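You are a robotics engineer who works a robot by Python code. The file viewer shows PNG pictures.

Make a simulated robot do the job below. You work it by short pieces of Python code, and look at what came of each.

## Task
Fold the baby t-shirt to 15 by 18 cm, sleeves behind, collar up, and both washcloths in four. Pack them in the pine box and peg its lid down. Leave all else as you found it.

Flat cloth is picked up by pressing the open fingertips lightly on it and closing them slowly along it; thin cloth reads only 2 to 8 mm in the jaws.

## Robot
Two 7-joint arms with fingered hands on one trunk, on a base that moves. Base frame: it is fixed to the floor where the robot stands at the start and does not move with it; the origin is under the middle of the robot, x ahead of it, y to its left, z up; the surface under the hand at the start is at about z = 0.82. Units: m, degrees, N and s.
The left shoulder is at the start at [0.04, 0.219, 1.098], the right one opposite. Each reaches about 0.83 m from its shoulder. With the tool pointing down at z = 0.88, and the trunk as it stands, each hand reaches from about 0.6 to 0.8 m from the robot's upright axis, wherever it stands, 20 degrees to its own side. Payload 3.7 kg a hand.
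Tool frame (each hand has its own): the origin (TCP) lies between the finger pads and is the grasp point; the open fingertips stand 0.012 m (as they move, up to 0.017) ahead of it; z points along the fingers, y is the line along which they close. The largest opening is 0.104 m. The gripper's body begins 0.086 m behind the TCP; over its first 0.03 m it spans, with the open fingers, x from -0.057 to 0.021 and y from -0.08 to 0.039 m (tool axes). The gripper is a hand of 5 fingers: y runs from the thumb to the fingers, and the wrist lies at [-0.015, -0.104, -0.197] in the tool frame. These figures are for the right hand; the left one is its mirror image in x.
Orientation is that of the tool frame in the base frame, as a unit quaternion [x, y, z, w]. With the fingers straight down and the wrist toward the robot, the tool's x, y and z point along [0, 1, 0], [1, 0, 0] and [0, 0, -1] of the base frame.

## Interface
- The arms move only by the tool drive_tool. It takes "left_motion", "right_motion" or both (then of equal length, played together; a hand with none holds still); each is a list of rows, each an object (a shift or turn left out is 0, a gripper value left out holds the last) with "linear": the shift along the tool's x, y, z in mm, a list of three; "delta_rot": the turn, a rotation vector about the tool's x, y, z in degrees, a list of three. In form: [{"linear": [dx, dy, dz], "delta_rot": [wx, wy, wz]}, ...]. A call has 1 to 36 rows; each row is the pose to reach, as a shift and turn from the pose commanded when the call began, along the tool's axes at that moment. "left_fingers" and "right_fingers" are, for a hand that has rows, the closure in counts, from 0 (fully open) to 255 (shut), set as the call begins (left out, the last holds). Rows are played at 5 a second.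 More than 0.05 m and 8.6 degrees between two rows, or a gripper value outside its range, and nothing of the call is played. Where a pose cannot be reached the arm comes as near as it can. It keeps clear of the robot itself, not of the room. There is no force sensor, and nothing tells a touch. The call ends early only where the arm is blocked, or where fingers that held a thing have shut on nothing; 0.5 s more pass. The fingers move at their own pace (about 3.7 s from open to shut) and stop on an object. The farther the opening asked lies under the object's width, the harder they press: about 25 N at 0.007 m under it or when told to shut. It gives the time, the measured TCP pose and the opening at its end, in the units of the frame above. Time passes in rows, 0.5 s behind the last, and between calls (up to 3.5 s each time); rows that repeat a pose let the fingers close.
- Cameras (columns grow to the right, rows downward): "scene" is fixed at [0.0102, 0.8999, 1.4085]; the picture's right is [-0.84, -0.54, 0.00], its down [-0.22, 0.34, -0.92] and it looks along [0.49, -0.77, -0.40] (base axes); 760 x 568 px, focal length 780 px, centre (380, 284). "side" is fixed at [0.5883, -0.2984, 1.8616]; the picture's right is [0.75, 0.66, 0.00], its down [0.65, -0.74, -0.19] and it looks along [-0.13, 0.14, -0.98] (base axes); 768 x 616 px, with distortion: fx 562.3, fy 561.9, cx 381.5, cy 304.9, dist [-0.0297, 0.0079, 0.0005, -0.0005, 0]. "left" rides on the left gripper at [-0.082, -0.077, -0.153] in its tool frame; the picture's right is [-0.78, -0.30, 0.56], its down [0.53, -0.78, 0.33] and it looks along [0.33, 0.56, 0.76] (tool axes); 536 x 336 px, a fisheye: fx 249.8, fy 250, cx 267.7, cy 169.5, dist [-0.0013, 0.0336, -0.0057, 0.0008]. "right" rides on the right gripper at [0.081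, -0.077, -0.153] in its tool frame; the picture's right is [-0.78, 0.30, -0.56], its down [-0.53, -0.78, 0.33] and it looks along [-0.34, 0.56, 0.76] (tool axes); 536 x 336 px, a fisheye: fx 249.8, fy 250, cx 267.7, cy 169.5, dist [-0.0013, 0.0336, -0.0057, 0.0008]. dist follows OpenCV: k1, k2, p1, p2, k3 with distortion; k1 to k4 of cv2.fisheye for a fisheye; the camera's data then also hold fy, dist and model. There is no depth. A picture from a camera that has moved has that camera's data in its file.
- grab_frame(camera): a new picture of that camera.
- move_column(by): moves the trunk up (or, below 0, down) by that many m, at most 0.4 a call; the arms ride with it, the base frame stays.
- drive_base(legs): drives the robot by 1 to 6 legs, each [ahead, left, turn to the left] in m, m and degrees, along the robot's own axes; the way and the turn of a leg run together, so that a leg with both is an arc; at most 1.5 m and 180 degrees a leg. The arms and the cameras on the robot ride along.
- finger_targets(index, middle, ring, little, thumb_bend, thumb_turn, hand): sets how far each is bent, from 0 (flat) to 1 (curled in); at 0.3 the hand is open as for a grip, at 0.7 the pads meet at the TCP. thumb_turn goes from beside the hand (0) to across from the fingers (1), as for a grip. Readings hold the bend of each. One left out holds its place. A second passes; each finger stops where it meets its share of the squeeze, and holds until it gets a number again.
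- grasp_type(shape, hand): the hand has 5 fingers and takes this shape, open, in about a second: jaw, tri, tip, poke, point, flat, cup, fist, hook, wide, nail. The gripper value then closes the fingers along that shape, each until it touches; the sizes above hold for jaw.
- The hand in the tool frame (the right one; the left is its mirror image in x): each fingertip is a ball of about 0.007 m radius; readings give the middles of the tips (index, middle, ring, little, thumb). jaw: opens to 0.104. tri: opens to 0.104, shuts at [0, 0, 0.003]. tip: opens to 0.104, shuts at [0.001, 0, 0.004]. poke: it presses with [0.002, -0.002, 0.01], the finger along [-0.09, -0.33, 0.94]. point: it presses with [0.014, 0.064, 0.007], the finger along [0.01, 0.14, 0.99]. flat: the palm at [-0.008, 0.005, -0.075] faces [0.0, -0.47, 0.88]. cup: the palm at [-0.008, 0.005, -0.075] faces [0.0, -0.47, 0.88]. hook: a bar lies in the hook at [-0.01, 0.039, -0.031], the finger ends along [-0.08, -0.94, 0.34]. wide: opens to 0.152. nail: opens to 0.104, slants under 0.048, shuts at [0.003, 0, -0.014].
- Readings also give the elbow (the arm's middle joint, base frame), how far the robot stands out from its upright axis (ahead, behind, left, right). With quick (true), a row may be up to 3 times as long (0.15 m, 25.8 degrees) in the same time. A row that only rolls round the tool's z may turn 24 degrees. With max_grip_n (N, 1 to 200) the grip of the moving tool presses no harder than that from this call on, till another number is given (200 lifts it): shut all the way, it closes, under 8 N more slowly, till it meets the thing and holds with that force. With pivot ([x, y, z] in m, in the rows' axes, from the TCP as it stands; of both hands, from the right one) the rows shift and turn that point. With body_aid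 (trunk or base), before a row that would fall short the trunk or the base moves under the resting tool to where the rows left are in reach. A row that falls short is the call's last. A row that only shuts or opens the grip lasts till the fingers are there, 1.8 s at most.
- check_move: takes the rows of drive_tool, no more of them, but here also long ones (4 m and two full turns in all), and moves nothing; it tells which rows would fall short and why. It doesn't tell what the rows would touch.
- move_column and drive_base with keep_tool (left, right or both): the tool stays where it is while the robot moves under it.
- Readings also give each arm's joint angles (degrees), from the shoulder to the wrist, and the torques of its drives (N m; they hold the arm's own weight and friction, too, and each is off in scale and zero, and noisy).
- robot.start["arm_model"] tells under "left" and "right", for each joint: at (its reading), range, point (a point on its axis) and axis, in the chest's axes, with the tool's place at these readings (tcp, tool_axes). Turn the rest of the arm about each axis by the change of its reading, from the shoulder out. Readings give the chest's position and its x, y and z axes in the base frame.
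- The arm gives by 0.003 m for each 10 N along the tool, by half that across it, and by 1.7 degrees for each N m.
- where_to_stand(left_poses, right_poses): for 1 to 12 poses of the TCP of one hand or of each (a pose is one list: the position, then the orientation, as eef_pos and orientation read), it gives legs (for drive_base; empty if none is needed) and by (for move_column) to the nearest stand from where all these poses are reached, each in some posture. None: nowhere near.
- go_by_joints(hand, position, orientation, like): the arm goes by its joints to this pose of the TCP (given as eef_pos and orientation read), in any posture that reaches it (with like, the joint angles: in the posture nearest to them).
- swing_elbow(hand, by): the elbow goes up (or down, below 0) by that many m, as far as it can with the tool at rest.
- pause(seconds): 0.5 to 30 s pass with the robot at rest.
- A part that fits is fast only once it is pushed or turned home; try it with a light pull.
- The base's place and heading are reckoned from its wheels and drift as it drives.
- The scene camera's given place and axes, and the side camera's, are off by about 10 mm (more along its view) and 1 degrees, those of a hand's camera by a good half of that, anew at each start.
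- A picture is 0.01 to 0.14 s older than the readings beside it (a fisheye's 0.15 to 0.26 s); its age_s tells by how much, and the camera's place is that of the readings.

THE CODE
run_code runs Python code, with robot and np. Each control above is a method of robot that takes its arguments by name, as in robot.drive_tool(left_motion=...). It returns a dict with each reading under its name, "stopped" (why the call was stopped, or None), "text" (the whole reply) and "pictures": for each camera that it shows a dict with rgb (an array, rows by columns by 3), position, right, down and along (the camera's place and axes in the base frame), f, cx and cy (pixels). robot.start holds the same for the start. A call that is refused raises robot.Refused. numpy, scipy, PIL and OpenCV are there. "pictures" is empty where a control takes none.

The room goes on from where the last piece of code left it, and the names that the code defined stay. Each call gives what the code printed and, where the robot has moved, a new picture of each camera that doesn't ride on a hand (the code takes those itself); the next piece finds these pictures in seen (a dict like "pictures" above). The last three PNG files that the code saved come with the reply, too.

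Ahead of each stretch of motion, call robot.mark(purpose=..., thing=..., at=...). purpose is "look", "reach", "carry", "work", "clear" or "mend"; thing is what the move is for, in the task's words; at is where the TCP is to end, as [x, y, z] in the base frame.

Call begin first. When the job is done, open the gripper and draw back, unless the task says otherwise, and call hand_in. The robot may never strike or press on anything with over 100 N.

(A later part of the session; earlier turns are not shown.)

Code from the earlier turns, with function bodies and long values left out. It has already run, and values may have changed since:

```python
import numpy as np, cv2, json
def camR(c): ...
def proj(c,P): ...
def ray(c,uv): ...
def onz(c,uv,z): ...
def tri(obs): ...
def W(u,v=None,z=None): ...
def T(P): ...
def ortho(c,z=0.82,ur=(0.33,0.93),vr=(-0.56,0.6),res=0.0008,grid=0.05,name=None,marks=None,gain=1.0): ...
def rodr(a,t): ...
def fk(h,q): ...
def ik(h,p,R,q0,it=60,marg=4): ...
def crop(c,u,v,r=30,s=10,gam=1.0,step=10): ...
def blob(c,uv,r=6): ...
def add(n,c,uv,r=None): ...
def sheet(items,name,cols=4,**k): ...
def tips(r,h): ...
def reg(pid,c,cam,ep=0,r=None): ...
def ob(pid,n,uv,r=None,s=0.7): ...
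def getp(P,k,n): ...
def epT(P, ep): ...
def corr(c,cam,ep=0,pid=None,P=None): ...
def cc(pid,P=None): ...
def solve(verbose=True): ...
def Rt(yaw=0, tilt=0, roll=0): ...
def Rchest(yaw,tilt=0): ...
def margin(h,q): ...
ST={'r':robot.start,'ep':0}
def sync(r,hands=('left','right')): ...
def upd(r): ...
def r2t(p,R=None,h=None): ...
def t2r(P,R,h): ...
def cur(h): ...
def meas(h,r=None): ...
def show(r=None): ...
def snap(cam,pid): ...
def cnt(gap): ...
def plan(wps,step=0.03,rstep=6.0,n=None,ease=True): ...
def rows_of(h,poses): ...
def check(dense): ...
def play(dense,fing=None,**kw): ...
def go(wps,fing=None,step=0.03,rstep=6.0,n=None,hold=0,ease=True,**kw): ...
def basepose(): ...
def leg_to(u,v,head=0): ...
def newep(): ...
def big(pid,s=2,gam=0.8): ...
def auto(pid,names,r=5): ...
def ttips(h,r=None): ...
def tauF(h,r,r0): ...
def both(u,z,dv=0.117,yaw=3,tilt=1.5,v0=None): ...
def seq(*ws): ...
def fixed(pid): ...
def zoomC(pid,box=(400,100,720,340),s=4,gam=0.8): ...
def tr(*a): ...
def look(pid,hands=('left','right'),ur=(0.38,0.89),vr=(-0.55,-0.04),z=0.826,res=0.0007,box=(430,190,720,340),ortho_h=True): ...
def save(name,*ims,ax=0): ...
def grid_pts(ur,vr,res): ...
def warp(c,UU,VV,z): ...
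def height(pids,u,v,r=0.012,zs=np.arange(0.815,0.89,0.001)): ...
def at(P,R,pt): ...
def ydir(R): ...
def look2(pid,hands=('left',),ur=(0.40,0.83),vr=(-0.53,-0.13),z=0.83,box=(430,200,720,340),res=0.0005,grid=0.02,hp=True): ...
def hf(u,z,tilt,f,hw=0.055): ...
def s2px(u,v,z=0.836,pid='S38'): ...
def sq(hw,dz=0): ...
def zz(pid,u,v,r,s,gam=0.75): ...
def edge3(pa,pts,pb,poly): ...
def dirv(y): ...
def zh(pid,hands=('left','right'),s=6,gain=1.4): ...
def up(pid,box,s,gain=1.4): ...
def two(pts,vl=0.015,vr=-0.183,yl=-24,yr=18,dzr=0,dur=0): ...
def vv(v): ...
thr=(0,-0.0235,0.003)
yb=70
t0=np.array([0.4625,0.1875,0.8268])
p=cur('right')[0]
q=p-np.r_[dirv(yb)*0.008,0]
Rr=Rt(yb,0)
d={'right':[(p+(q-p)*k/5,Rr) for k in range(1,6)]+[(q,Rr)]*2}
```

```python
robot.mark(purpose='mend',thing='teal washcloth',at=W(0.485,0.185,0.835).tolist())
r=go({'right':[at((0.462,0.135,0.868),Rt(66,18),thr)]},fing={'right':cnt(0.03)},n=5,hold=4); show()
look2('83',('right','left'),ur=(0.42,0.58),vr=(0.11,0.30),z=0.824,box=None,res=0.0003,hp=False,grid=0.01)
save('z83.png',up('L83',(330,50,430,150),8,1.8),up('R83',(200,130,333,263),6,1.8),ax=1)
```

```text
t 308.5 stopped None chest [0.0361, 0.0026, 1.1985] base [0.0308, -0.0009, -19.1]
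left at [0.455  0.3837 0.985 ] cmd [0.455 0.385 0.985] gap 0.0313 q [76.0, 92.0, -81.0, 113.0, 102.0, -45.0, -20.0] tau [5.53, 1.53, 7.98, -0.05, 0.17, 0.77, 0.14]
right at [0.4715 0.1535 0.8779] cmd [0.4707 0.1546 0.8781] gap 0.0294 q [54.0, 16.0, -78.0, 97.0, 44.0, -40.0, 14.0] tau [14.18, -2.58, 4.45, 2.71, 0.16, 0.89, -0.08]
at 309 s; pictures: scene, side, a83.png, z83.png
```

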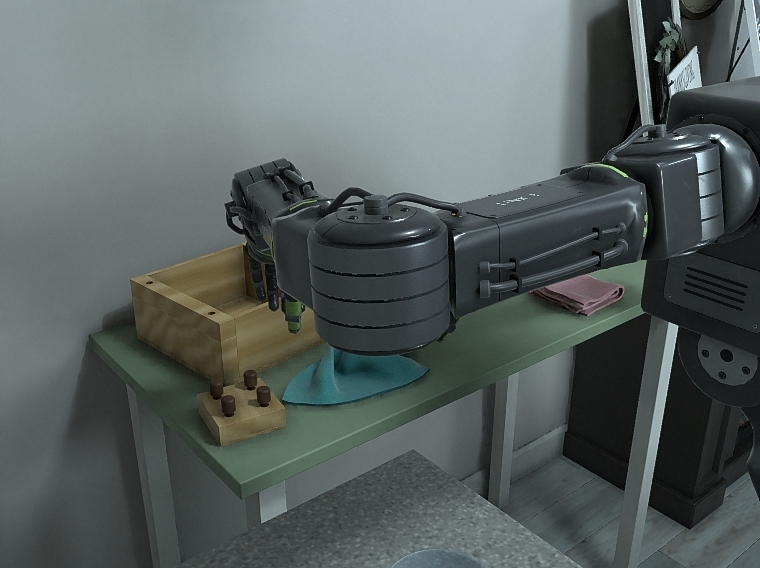

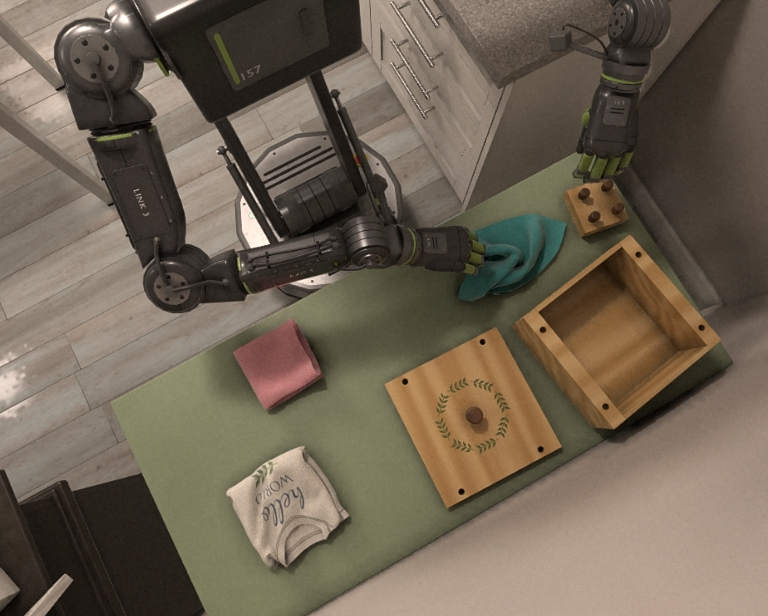

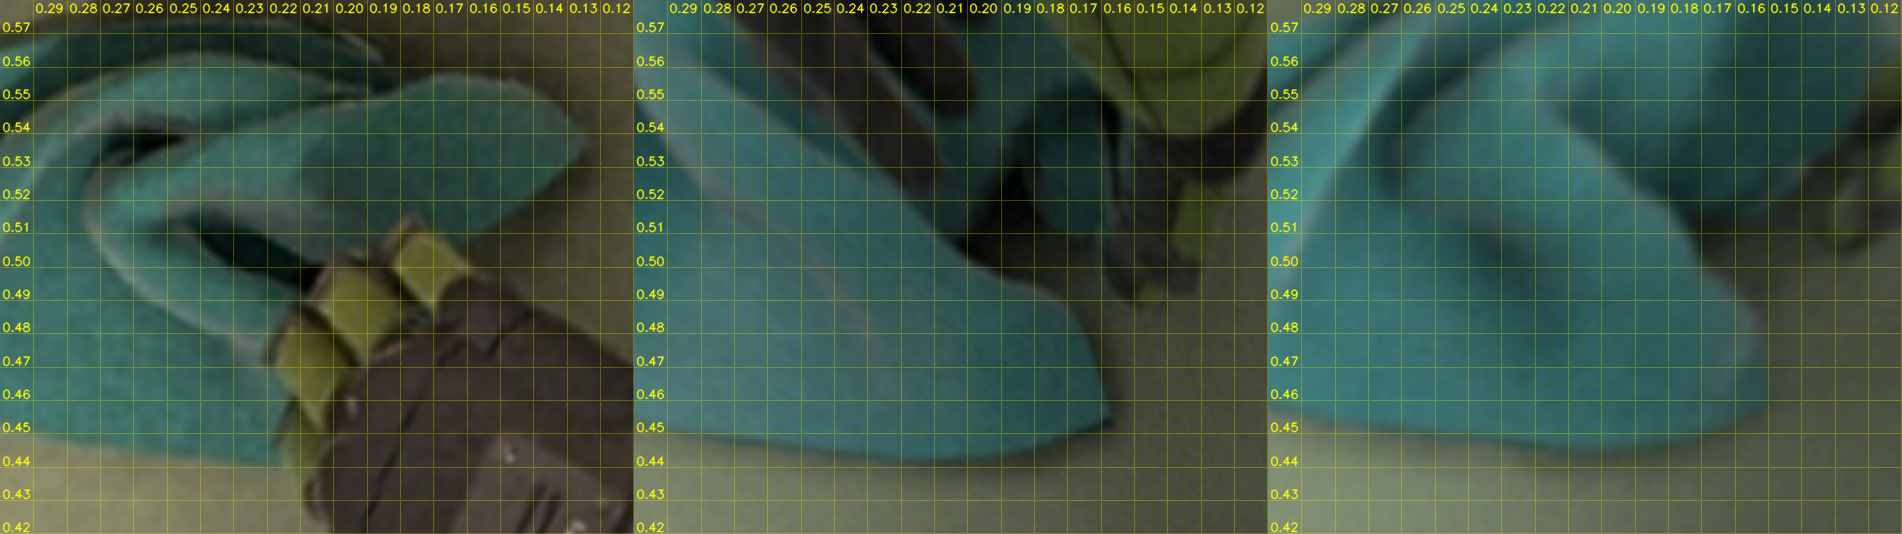

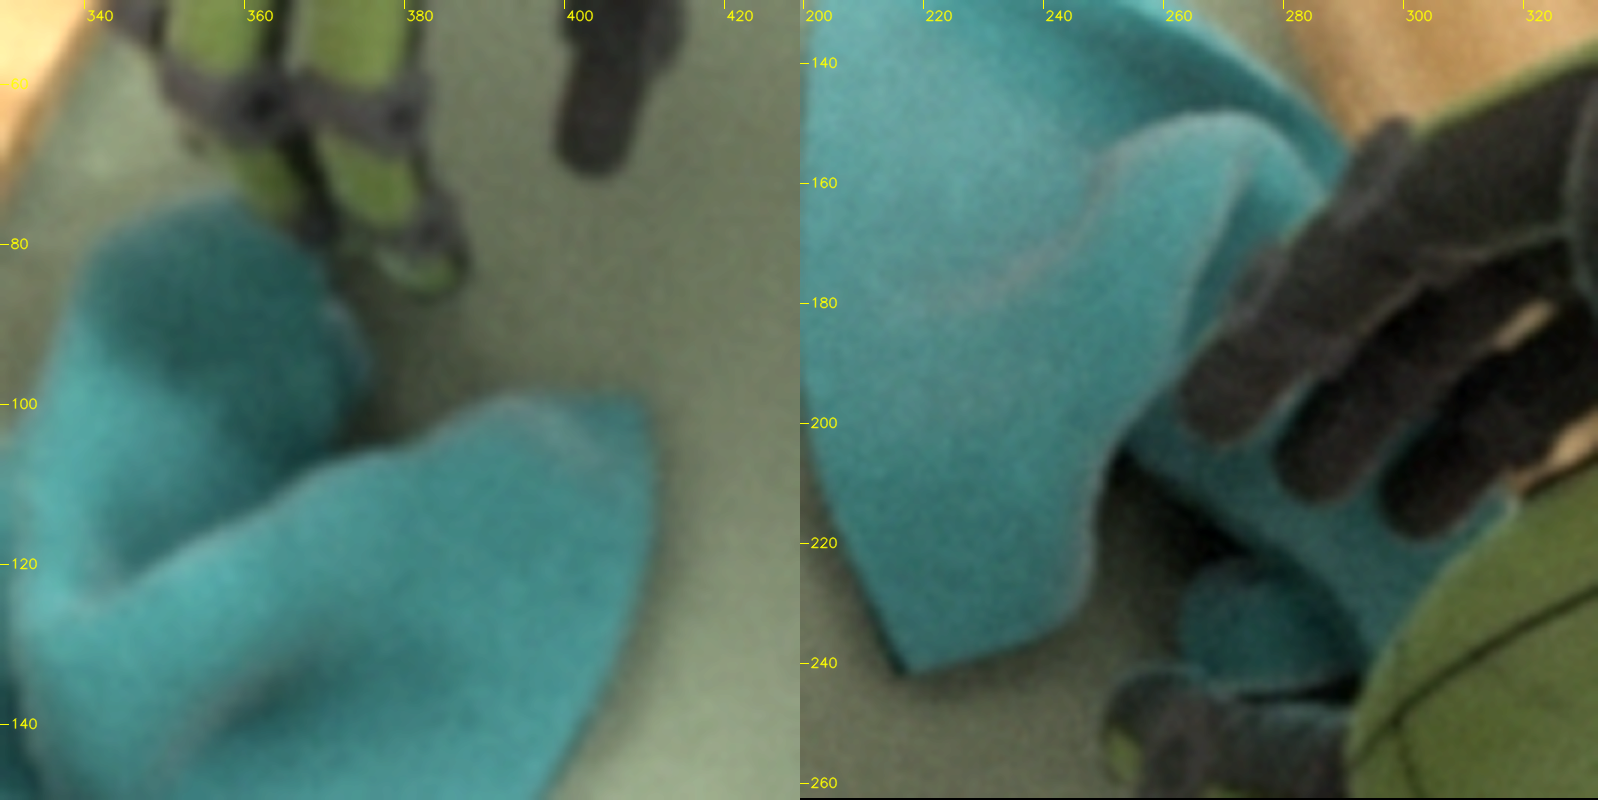

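```python
yb=74; thr=(0,-0.0225,0.003); t0=np.array([0.4595,0.170,0.8292])
d={'right':[at(t0+[0,-0.02,0.028],Rt(yb-5,19),thr),at(t0+[0,-0.007,0.016],Rt(yb-2,19),thr),at(t0+[0,-0.001,0.006],Rt(yb,18),thr),at(t0,Rt(yb,16),thr)]+[at(t0,Rt(yb,t),thr) for t in (11,5,1)]}
r=play(d); print(meas('right'),cur('right')[0],ttips('right')[[0,1,4]]); snap('right','R84a')
robot.mark(purpose='work',thing='teal washcloth',at=W(0.48,-0.02,0.90).tolist())
p=cur('right')[0]; q=p-np.r_[dirv(yb)*0.004,0]; Rr=Rt(yb,1)
d={'right':[(p+(q-p)*k/4,Rr) for k in range(1,5)]+[(q,Rr)]*3}
r=play(d,fing={'right':255}); snap('right','R84b'); print(meas('right'),r['right_fingertips'])
r=go({'right':[(q+[0,-0.004,0.018],Rr),(q+[0.004,-0.035,0.036],Rr)]},n=4); show(); print(r['right_fingertips'])
fixed('84'); snap('right','R84'); snap('left','L84')
save('z84.png',up('R84a',(170,140,330,300),4,1.8),up('R84b',(170,140,330,300),4,1.8),up('R84',(170,140,330,300),4,1.8),ax=1)
save('y84.png',up('L84',(290,30,450,230),4,1.6))
```

```text
[0.4675 0.1922 0.8362] [0.4657 0.1916 0.8326] [[0.4671 0.2158 0.833 ]
 [0.4844 0.2101 0.8335]
 [0.4609 0.1706 0.8327]]
[0.4656 0.1886 0.835 ] [[0.0064, -0.001, 0.0032], [-0.0127, 0.003, 0.0041], [-0.0279, -0.0003, 0.0003], [-0.0437, 0.0012, -0.0116], [-0.0025, 0.0019, -0.0004]]
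t 315.4 stopped None chest [0.0363, 0.0027, 1.1985] base [0.0307, -0.0009, -19.1]
left at [0.4549 0.3838 0.9851] cmd [0.455 0.385 0.985] gap 0.0313 q [76.0, 92.0, -81.0, 113.0, 102.0, -45.0, -20.0] tau [5.32, 2.2, 7.84, -0.34, 0.18, 0.76, 0.11]
right at [0.4696 0.1518 0.8691] cmd [0.4686 0.1527 0.8686] gap 0.0 q [67.0, 9.0, -85.0, 86.0, 65.0, -51.0, 3.0] tau [15.78, -2.61, 5.03, 1.28, 0.33, 0.53, -0.06]
[[0.0064, -0.001, 0.0032], [-0.0127, 0.003, 0.0041], [-0.0279, -0.0003, 0.0003], [-0.0437, 0.0012, -0.0116], [-0.0035, 0.0018, -0.0009]]
at 316 s; pictures: scene, side, z84.png, y84.png
```

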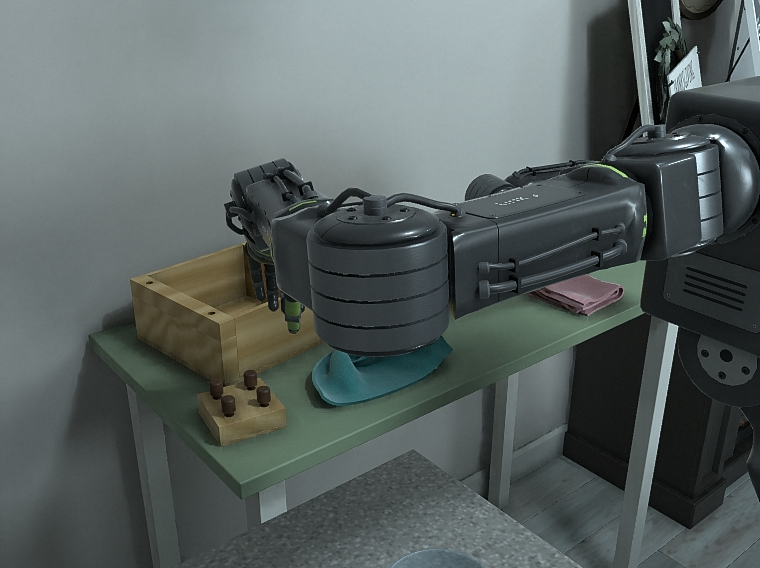

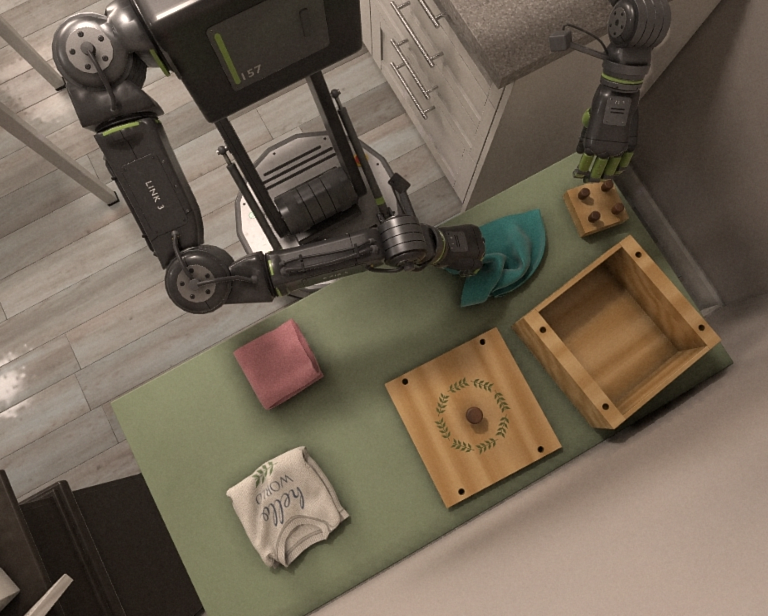

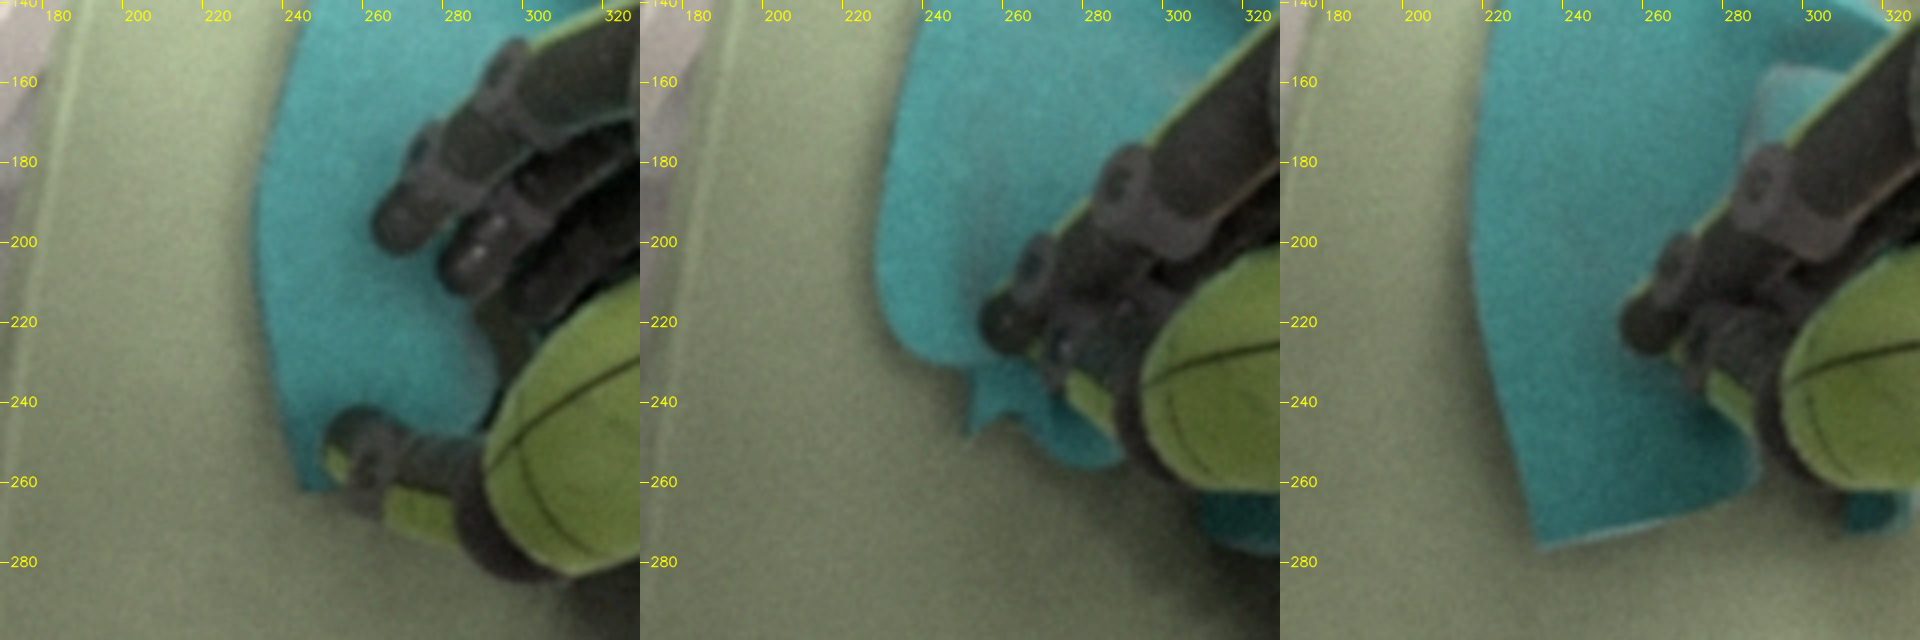

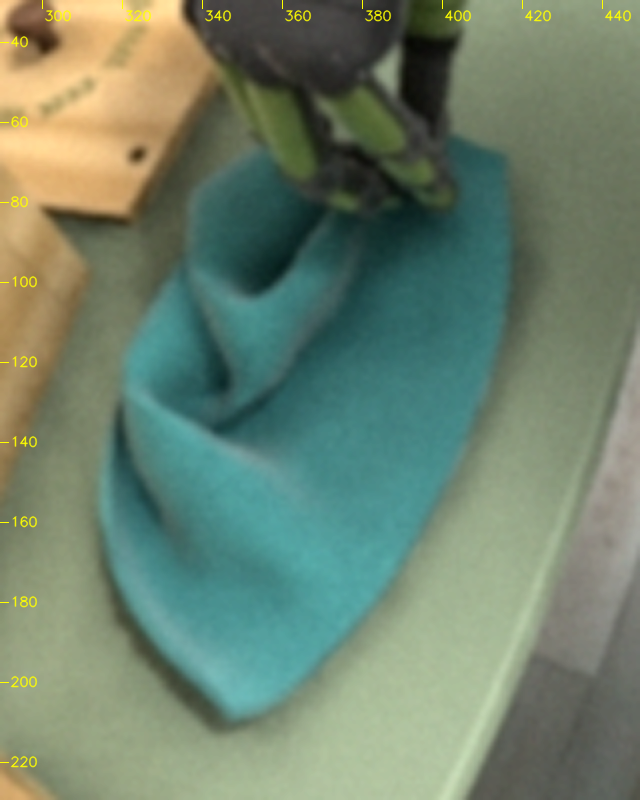

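```python
k=tr(('L84',(416,68)),('R84',(234,277)),('C84',(452.5,351)))
print(k-meas('right'), ttips('right')[[0,1,4]])
save('c84.png',up('C84',(300,320,470,420),7,1.6))
save('a84.png',ortho(cc('S84'),ur=(0.41,0.61),vr=(0.08,0.42),res=0.0004,z=0.823,grid=0.02,gain=1.6),ortho(cc('L84'),ur=(0.41,0.61),vr=(0.08,0.42),res=0.0004,z=0.823,grid=0.02,gain=1.6),ax=1)
```

```text
[0.4575 0.1067 0.8392] [[1.1, 3.6], [1.0, 2.1], [0.5, -2.8]]
[-0.0121 -0.0451 -0.0299] [[0.4632 0.1526 0.8658]
 [0.4827 0.1513 0.865 ]
 [0.4734 0.1525 0.87  ]]
at 316 s; pictures: c84.png, a84.png
```

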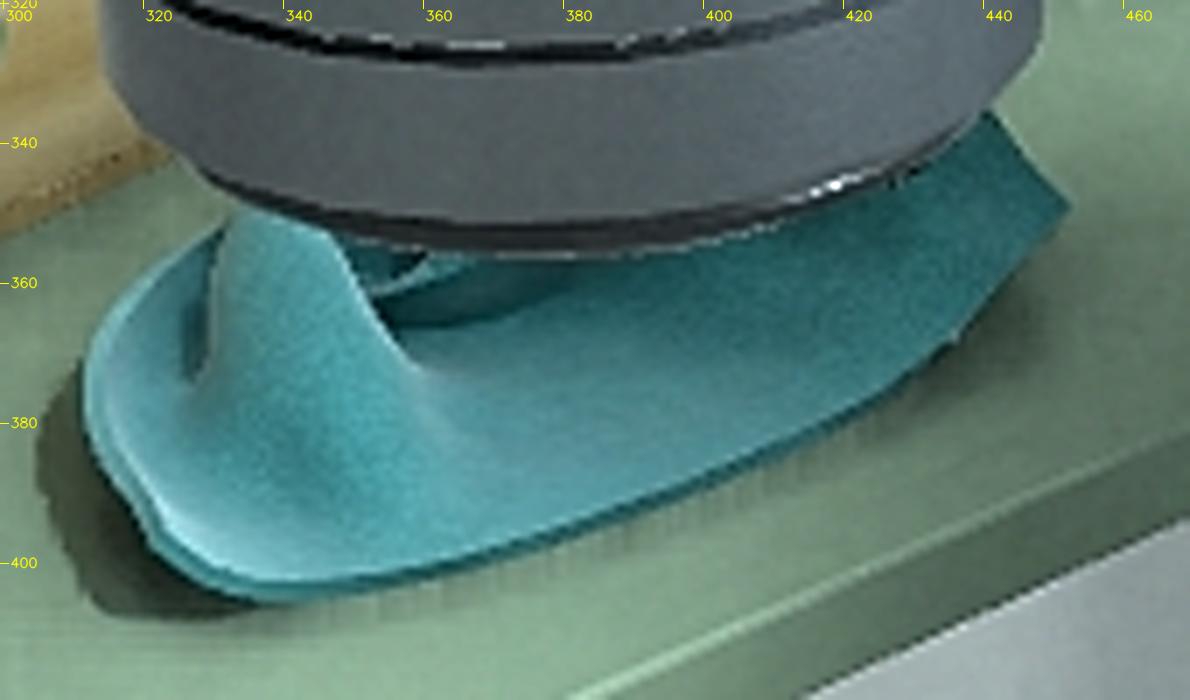

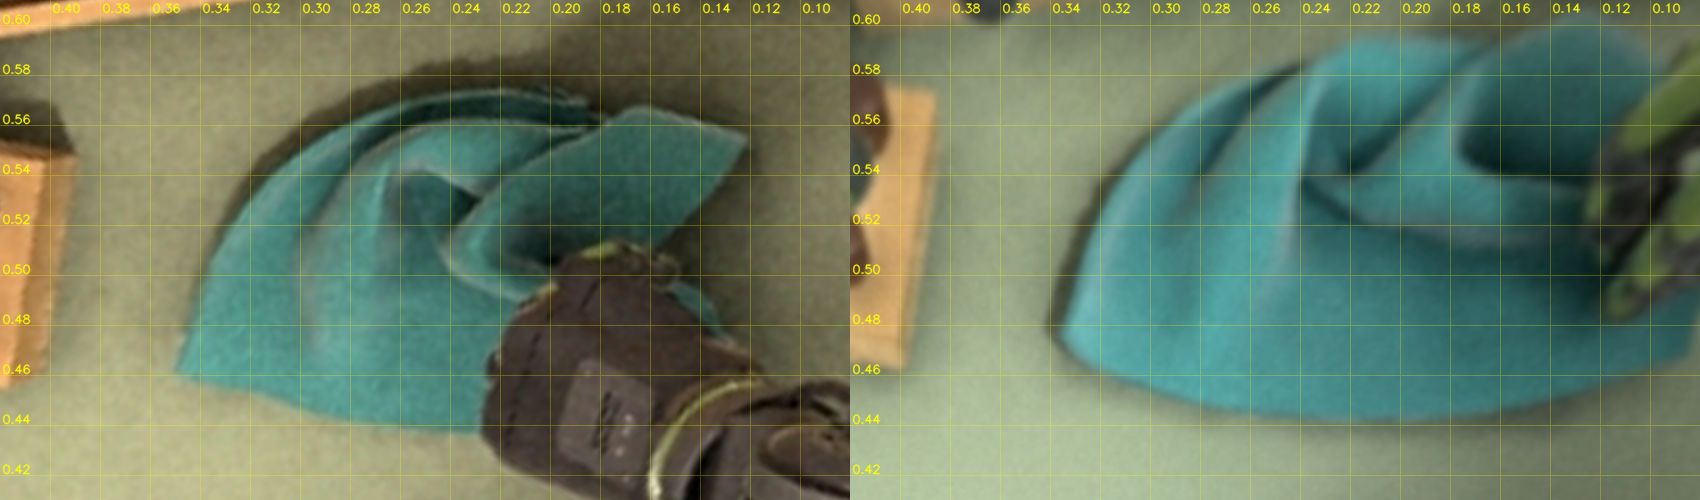

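```python
wp={'right':[((0.478,0.07,0.885),Rt(62,4)),((0.485,-0.005,0.90),Rt(50,6))],'left':[((0.455,0.32,0.95),Rt(-42,8)),((0.455,0.24,0.905),Rt(-48,12))]}
d=plan(wp,0.022,6); t=check(d); print(len(d['right']),t[:100])
r=play(d); show()
look2('85',('left','right'),ur=(0.40,0.62),vr=(-0.08,0.26),z=0.824,box=(350,270,550,390),res=0.00055,hp=True)
```

```text
11 every row is in reach
left fingertips at the last pose, as now bent (base frame): [[0.507, 0.056, 0.
t 320.5 stopped None chest [0.0355, 0.0011, 1.1983] base [0.0308, -0.0009, -19.1]
left at [0.4553 0.2388 0.9054] cmd [0.455 0.24  0.905] gap 0.0313 q [70.0, 78.0, -92.0, 120.0, 80.0, -24.0, -8.0] tau [7.37, 2.59, 7.41, 1.36, 0.11, 0.88, 0.13]
right at [ 0.486  -0.0058  0.9   ] cmd [ 0.485 -0.005  0.9  ] gap 0.0 q [62.0, 37.0, -79.0, 112.0, 49.0, -53.0, 28.0] tau [13.49, 0.07, 5.0, 1.49, 0.02, 0.6, -0.07]
at 321 s; pictures: scene, side, a85.png, c85.png, h85.png
```

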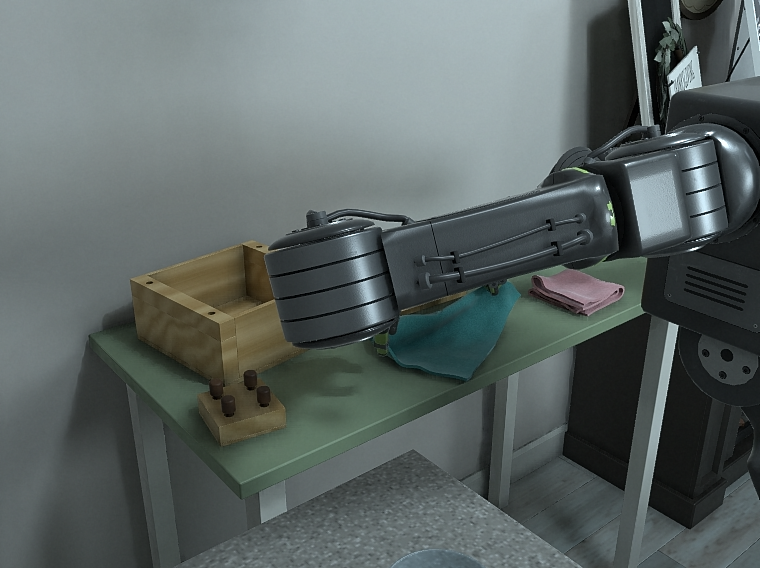

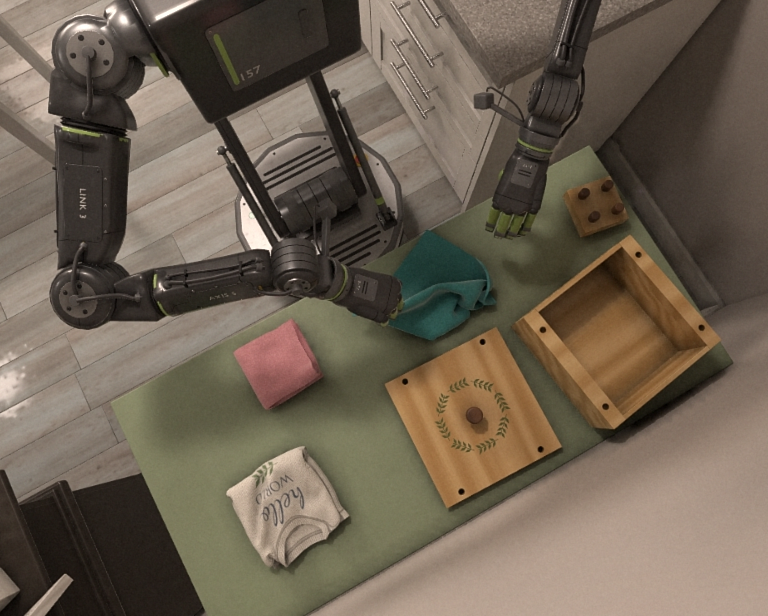

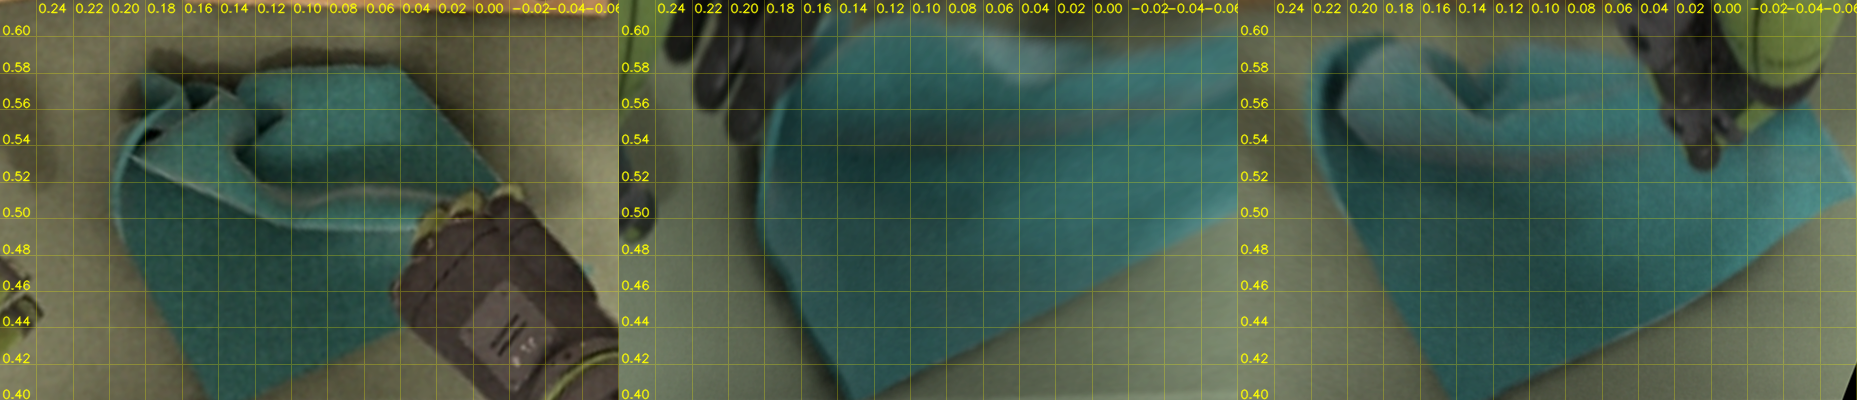

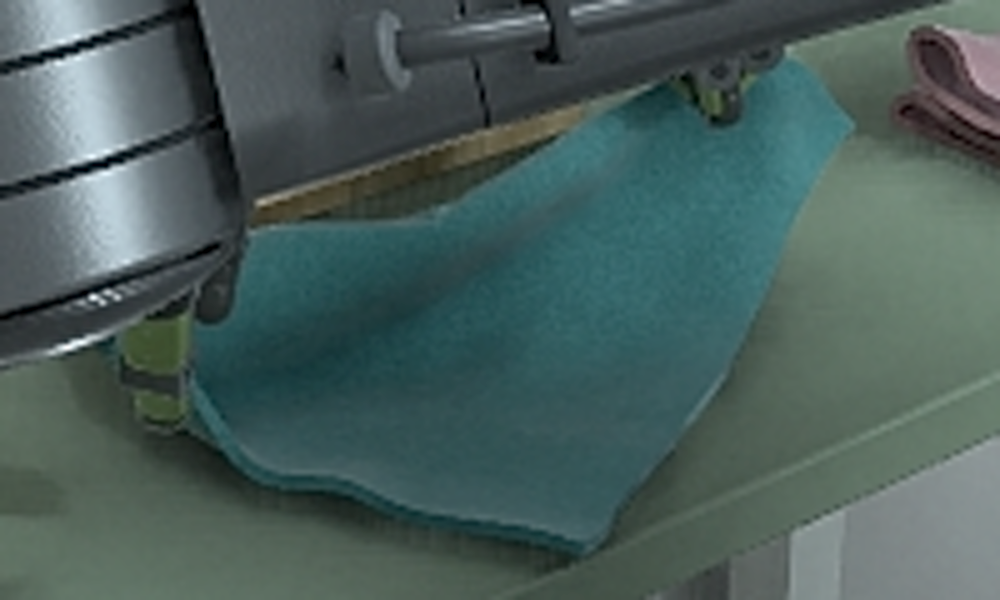

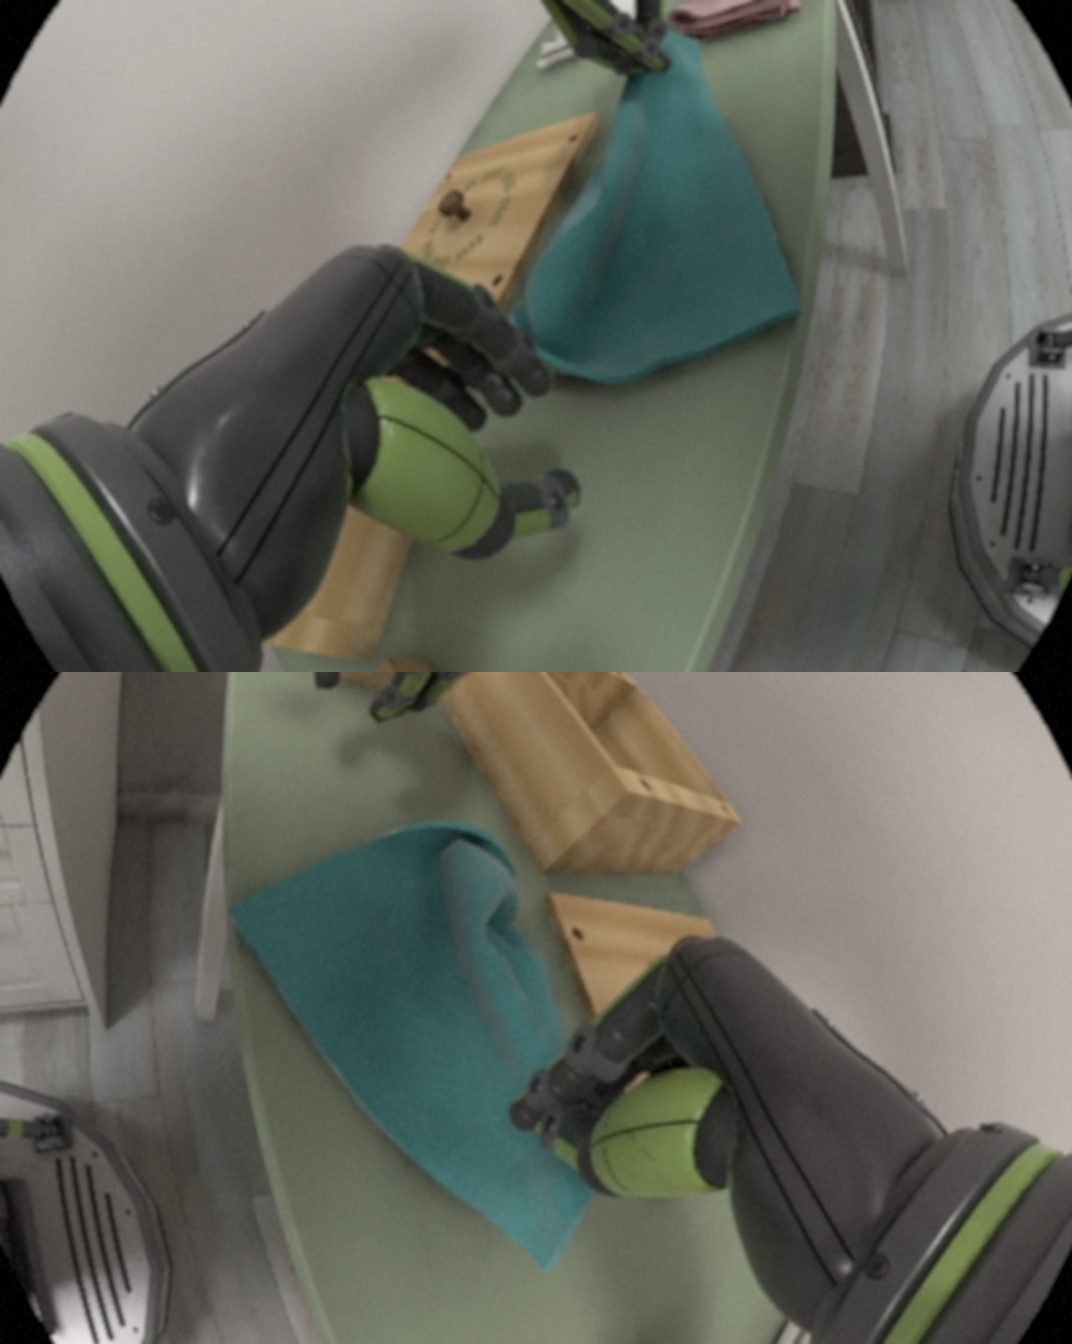

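```python
wp={'right':[((0.505,-0.025,0.872),Rt(46,4)),((0.515,-0.035,0.846),Rt(42,2))],'left':[((0.44,0.19,0.895),Rt(-22,8)),((0.435,0.16,0.885),Rt(0,5))]}
d=plan(wp,0.018,7); t=check(d); print(len(d['right']),t[:100])
r=play(d)
p,Rr=cur('right')
d={'right':[(p,Rr)]*7+[(p+[-0.002,-0.003,0.008],Rt(38,3)),(p+[-0.004,-0.008,0.02],Rt(32,4)),(p+[-0.005,-0.015,0.03],Rt(26,5)),(p+[-0.005,-0.02,0.034],Rt(21,6))]}
r=play(d,fing={'right':cnt(0.032)}); show()
look2('86',('left','right'),ur=(0.38,0.62),vr=(-0.14,0.20),z=0.823,box=(380,260,580,390),res=0.00055,hp=True)
```

```text
10 every row is in reach
left fingertips at the last pose, as now bent (base frame): [[0.478, -0.003, 0
t 330.1 stopped None chest [0.0356, 0.0002, 1.198] base [0.0308, -0.0009, -19.1]
left at [0.4346 0.1587 0.8857] cmd [0.435 0.16  0.885] gap 0.0313 q [55.0, 50.0, -82.0, 135.0, 19.0, -86.0, 83.0] tau [8.98, 1.15, 6.06, 2.57, -0.9, 0.09, 0.15]
right at [ 0.5107 -0.056   0.8797] cmd [ 0.51  -0.055  0.88 ] gap 0.0317 q [54.0, 38.0, -75.0, 115.0, 26.0, -68.0, 57.0] tau [13.09, 0.71, 4.51, 1.87, -0.53, 0.32, -0.02]
at 330 s; pictures: scene, side, a86.png, c86.png, h86.png
```

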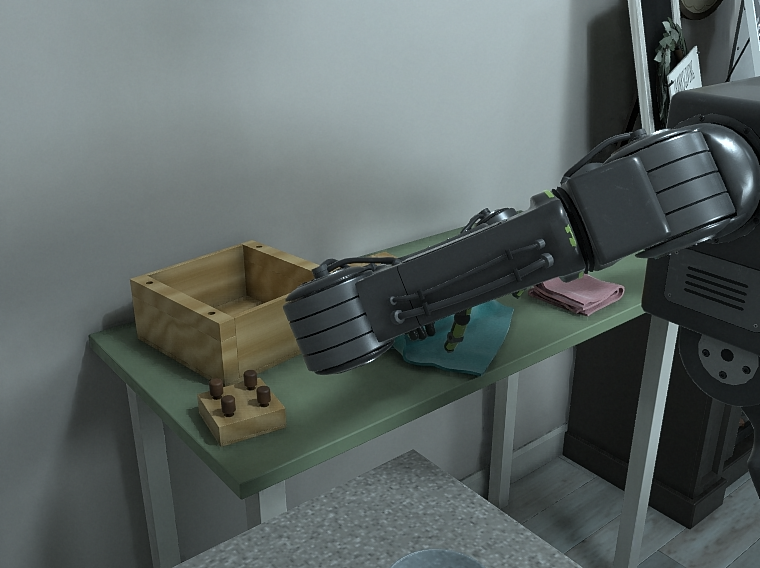

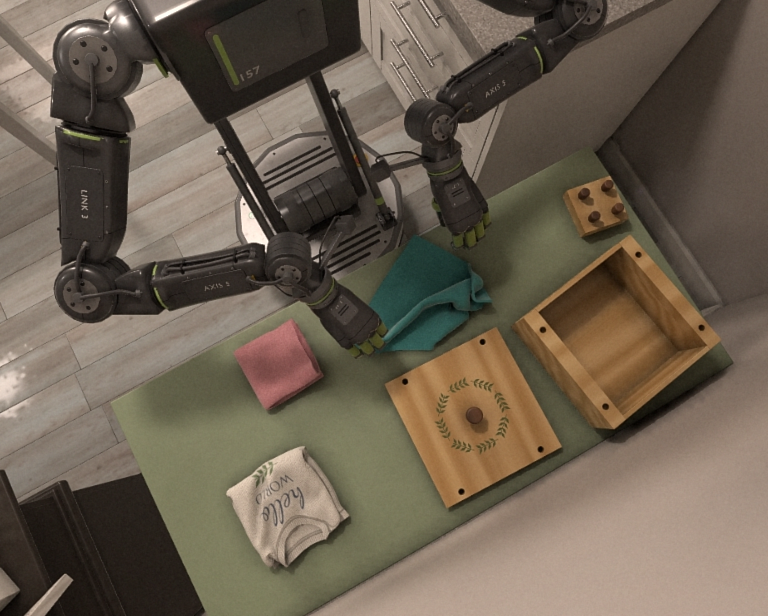

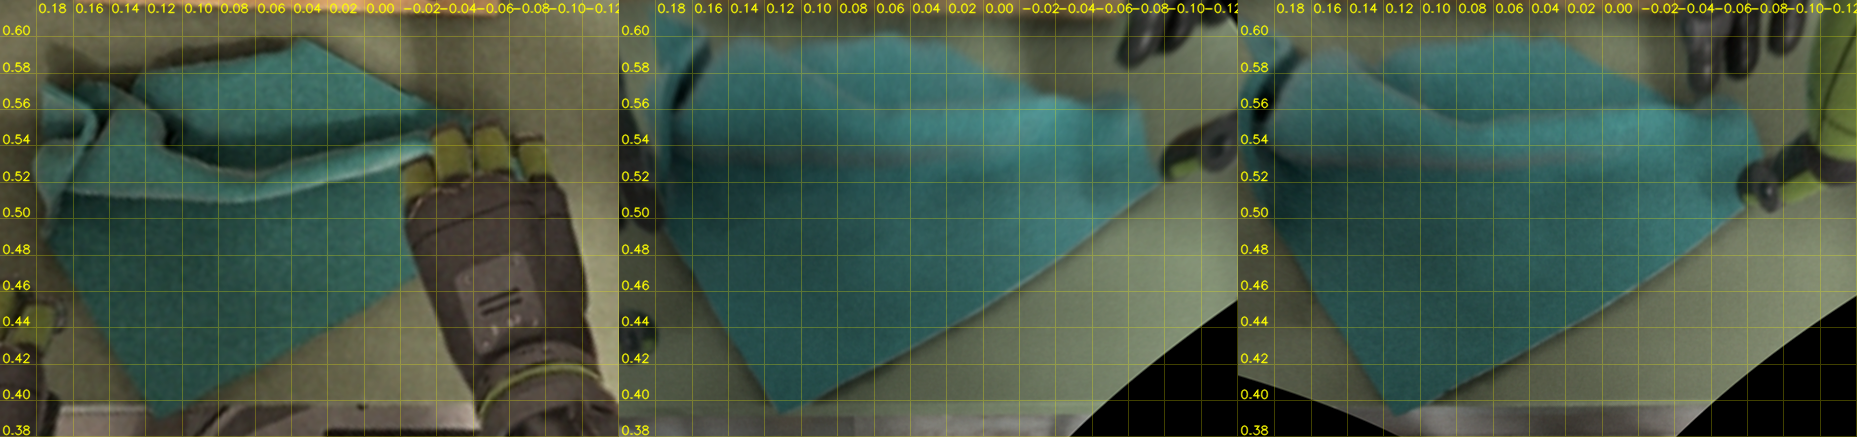

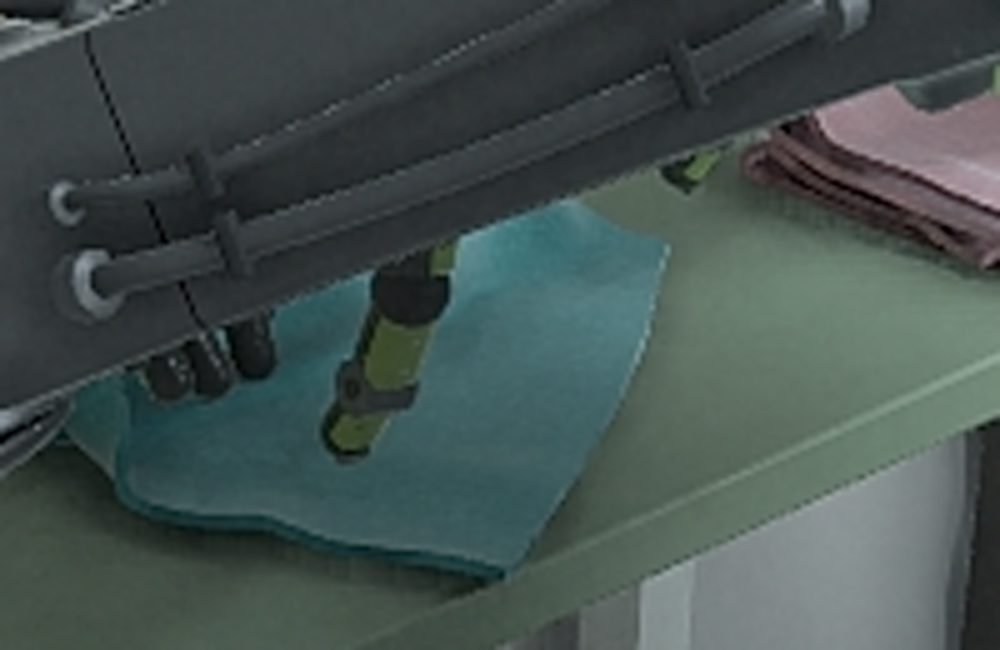

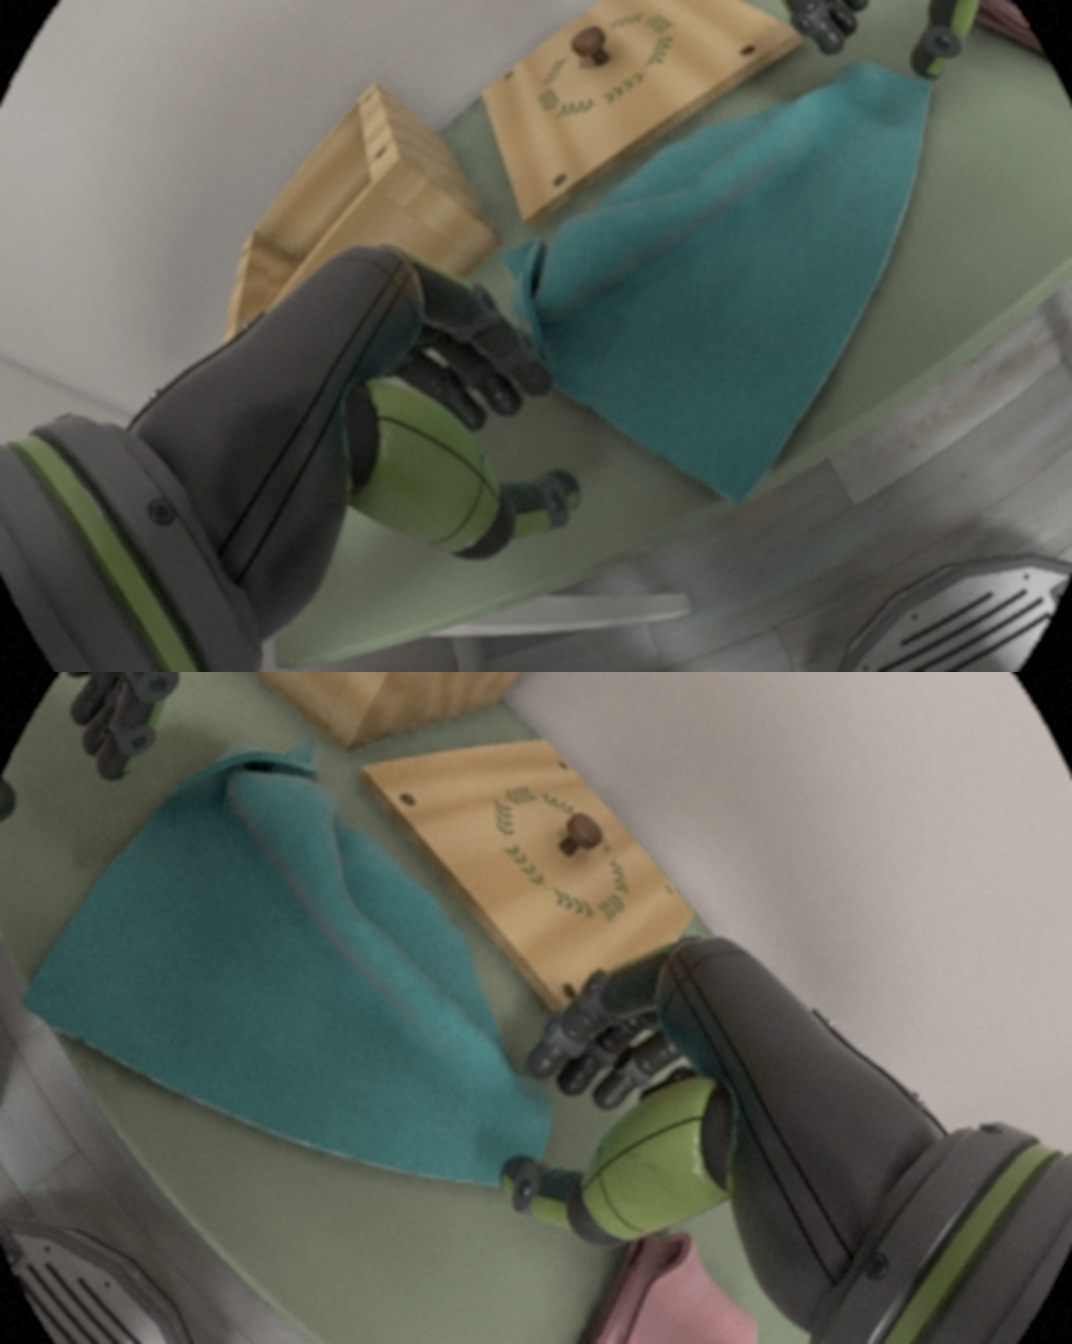

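```python
tB=tr(('L86',(466,41)),('C86',(513.7,309)))
tA=tr(('L86',(370,251.5)),('R86',(12,164.5)),('C86',(481.5,375)))
tr(('L86',(433,31)),('R86',(274,222)),('C86',(494,300.5)))
save('z86.png',up('L86',(380,0,490,90),8,1.6),up('R86',(190,180,300,270),8,1.6),ax=1)
```

```text
[ 0.5214 -0.1002  0.8205] [[-0.0, 0.0], [0.0, -0.0]]
[0.3921 0.1113 0.8243] [[-0.7, 0.0], [-0.3, 1.5], [-0.4, -0.3]]
[ 0.5455 -0.0735  0.8368] [[0.4, 0.5], [-0.1, 0.7], [-0.6, -0.5]]
at 330 s; pictures: z86.png
```

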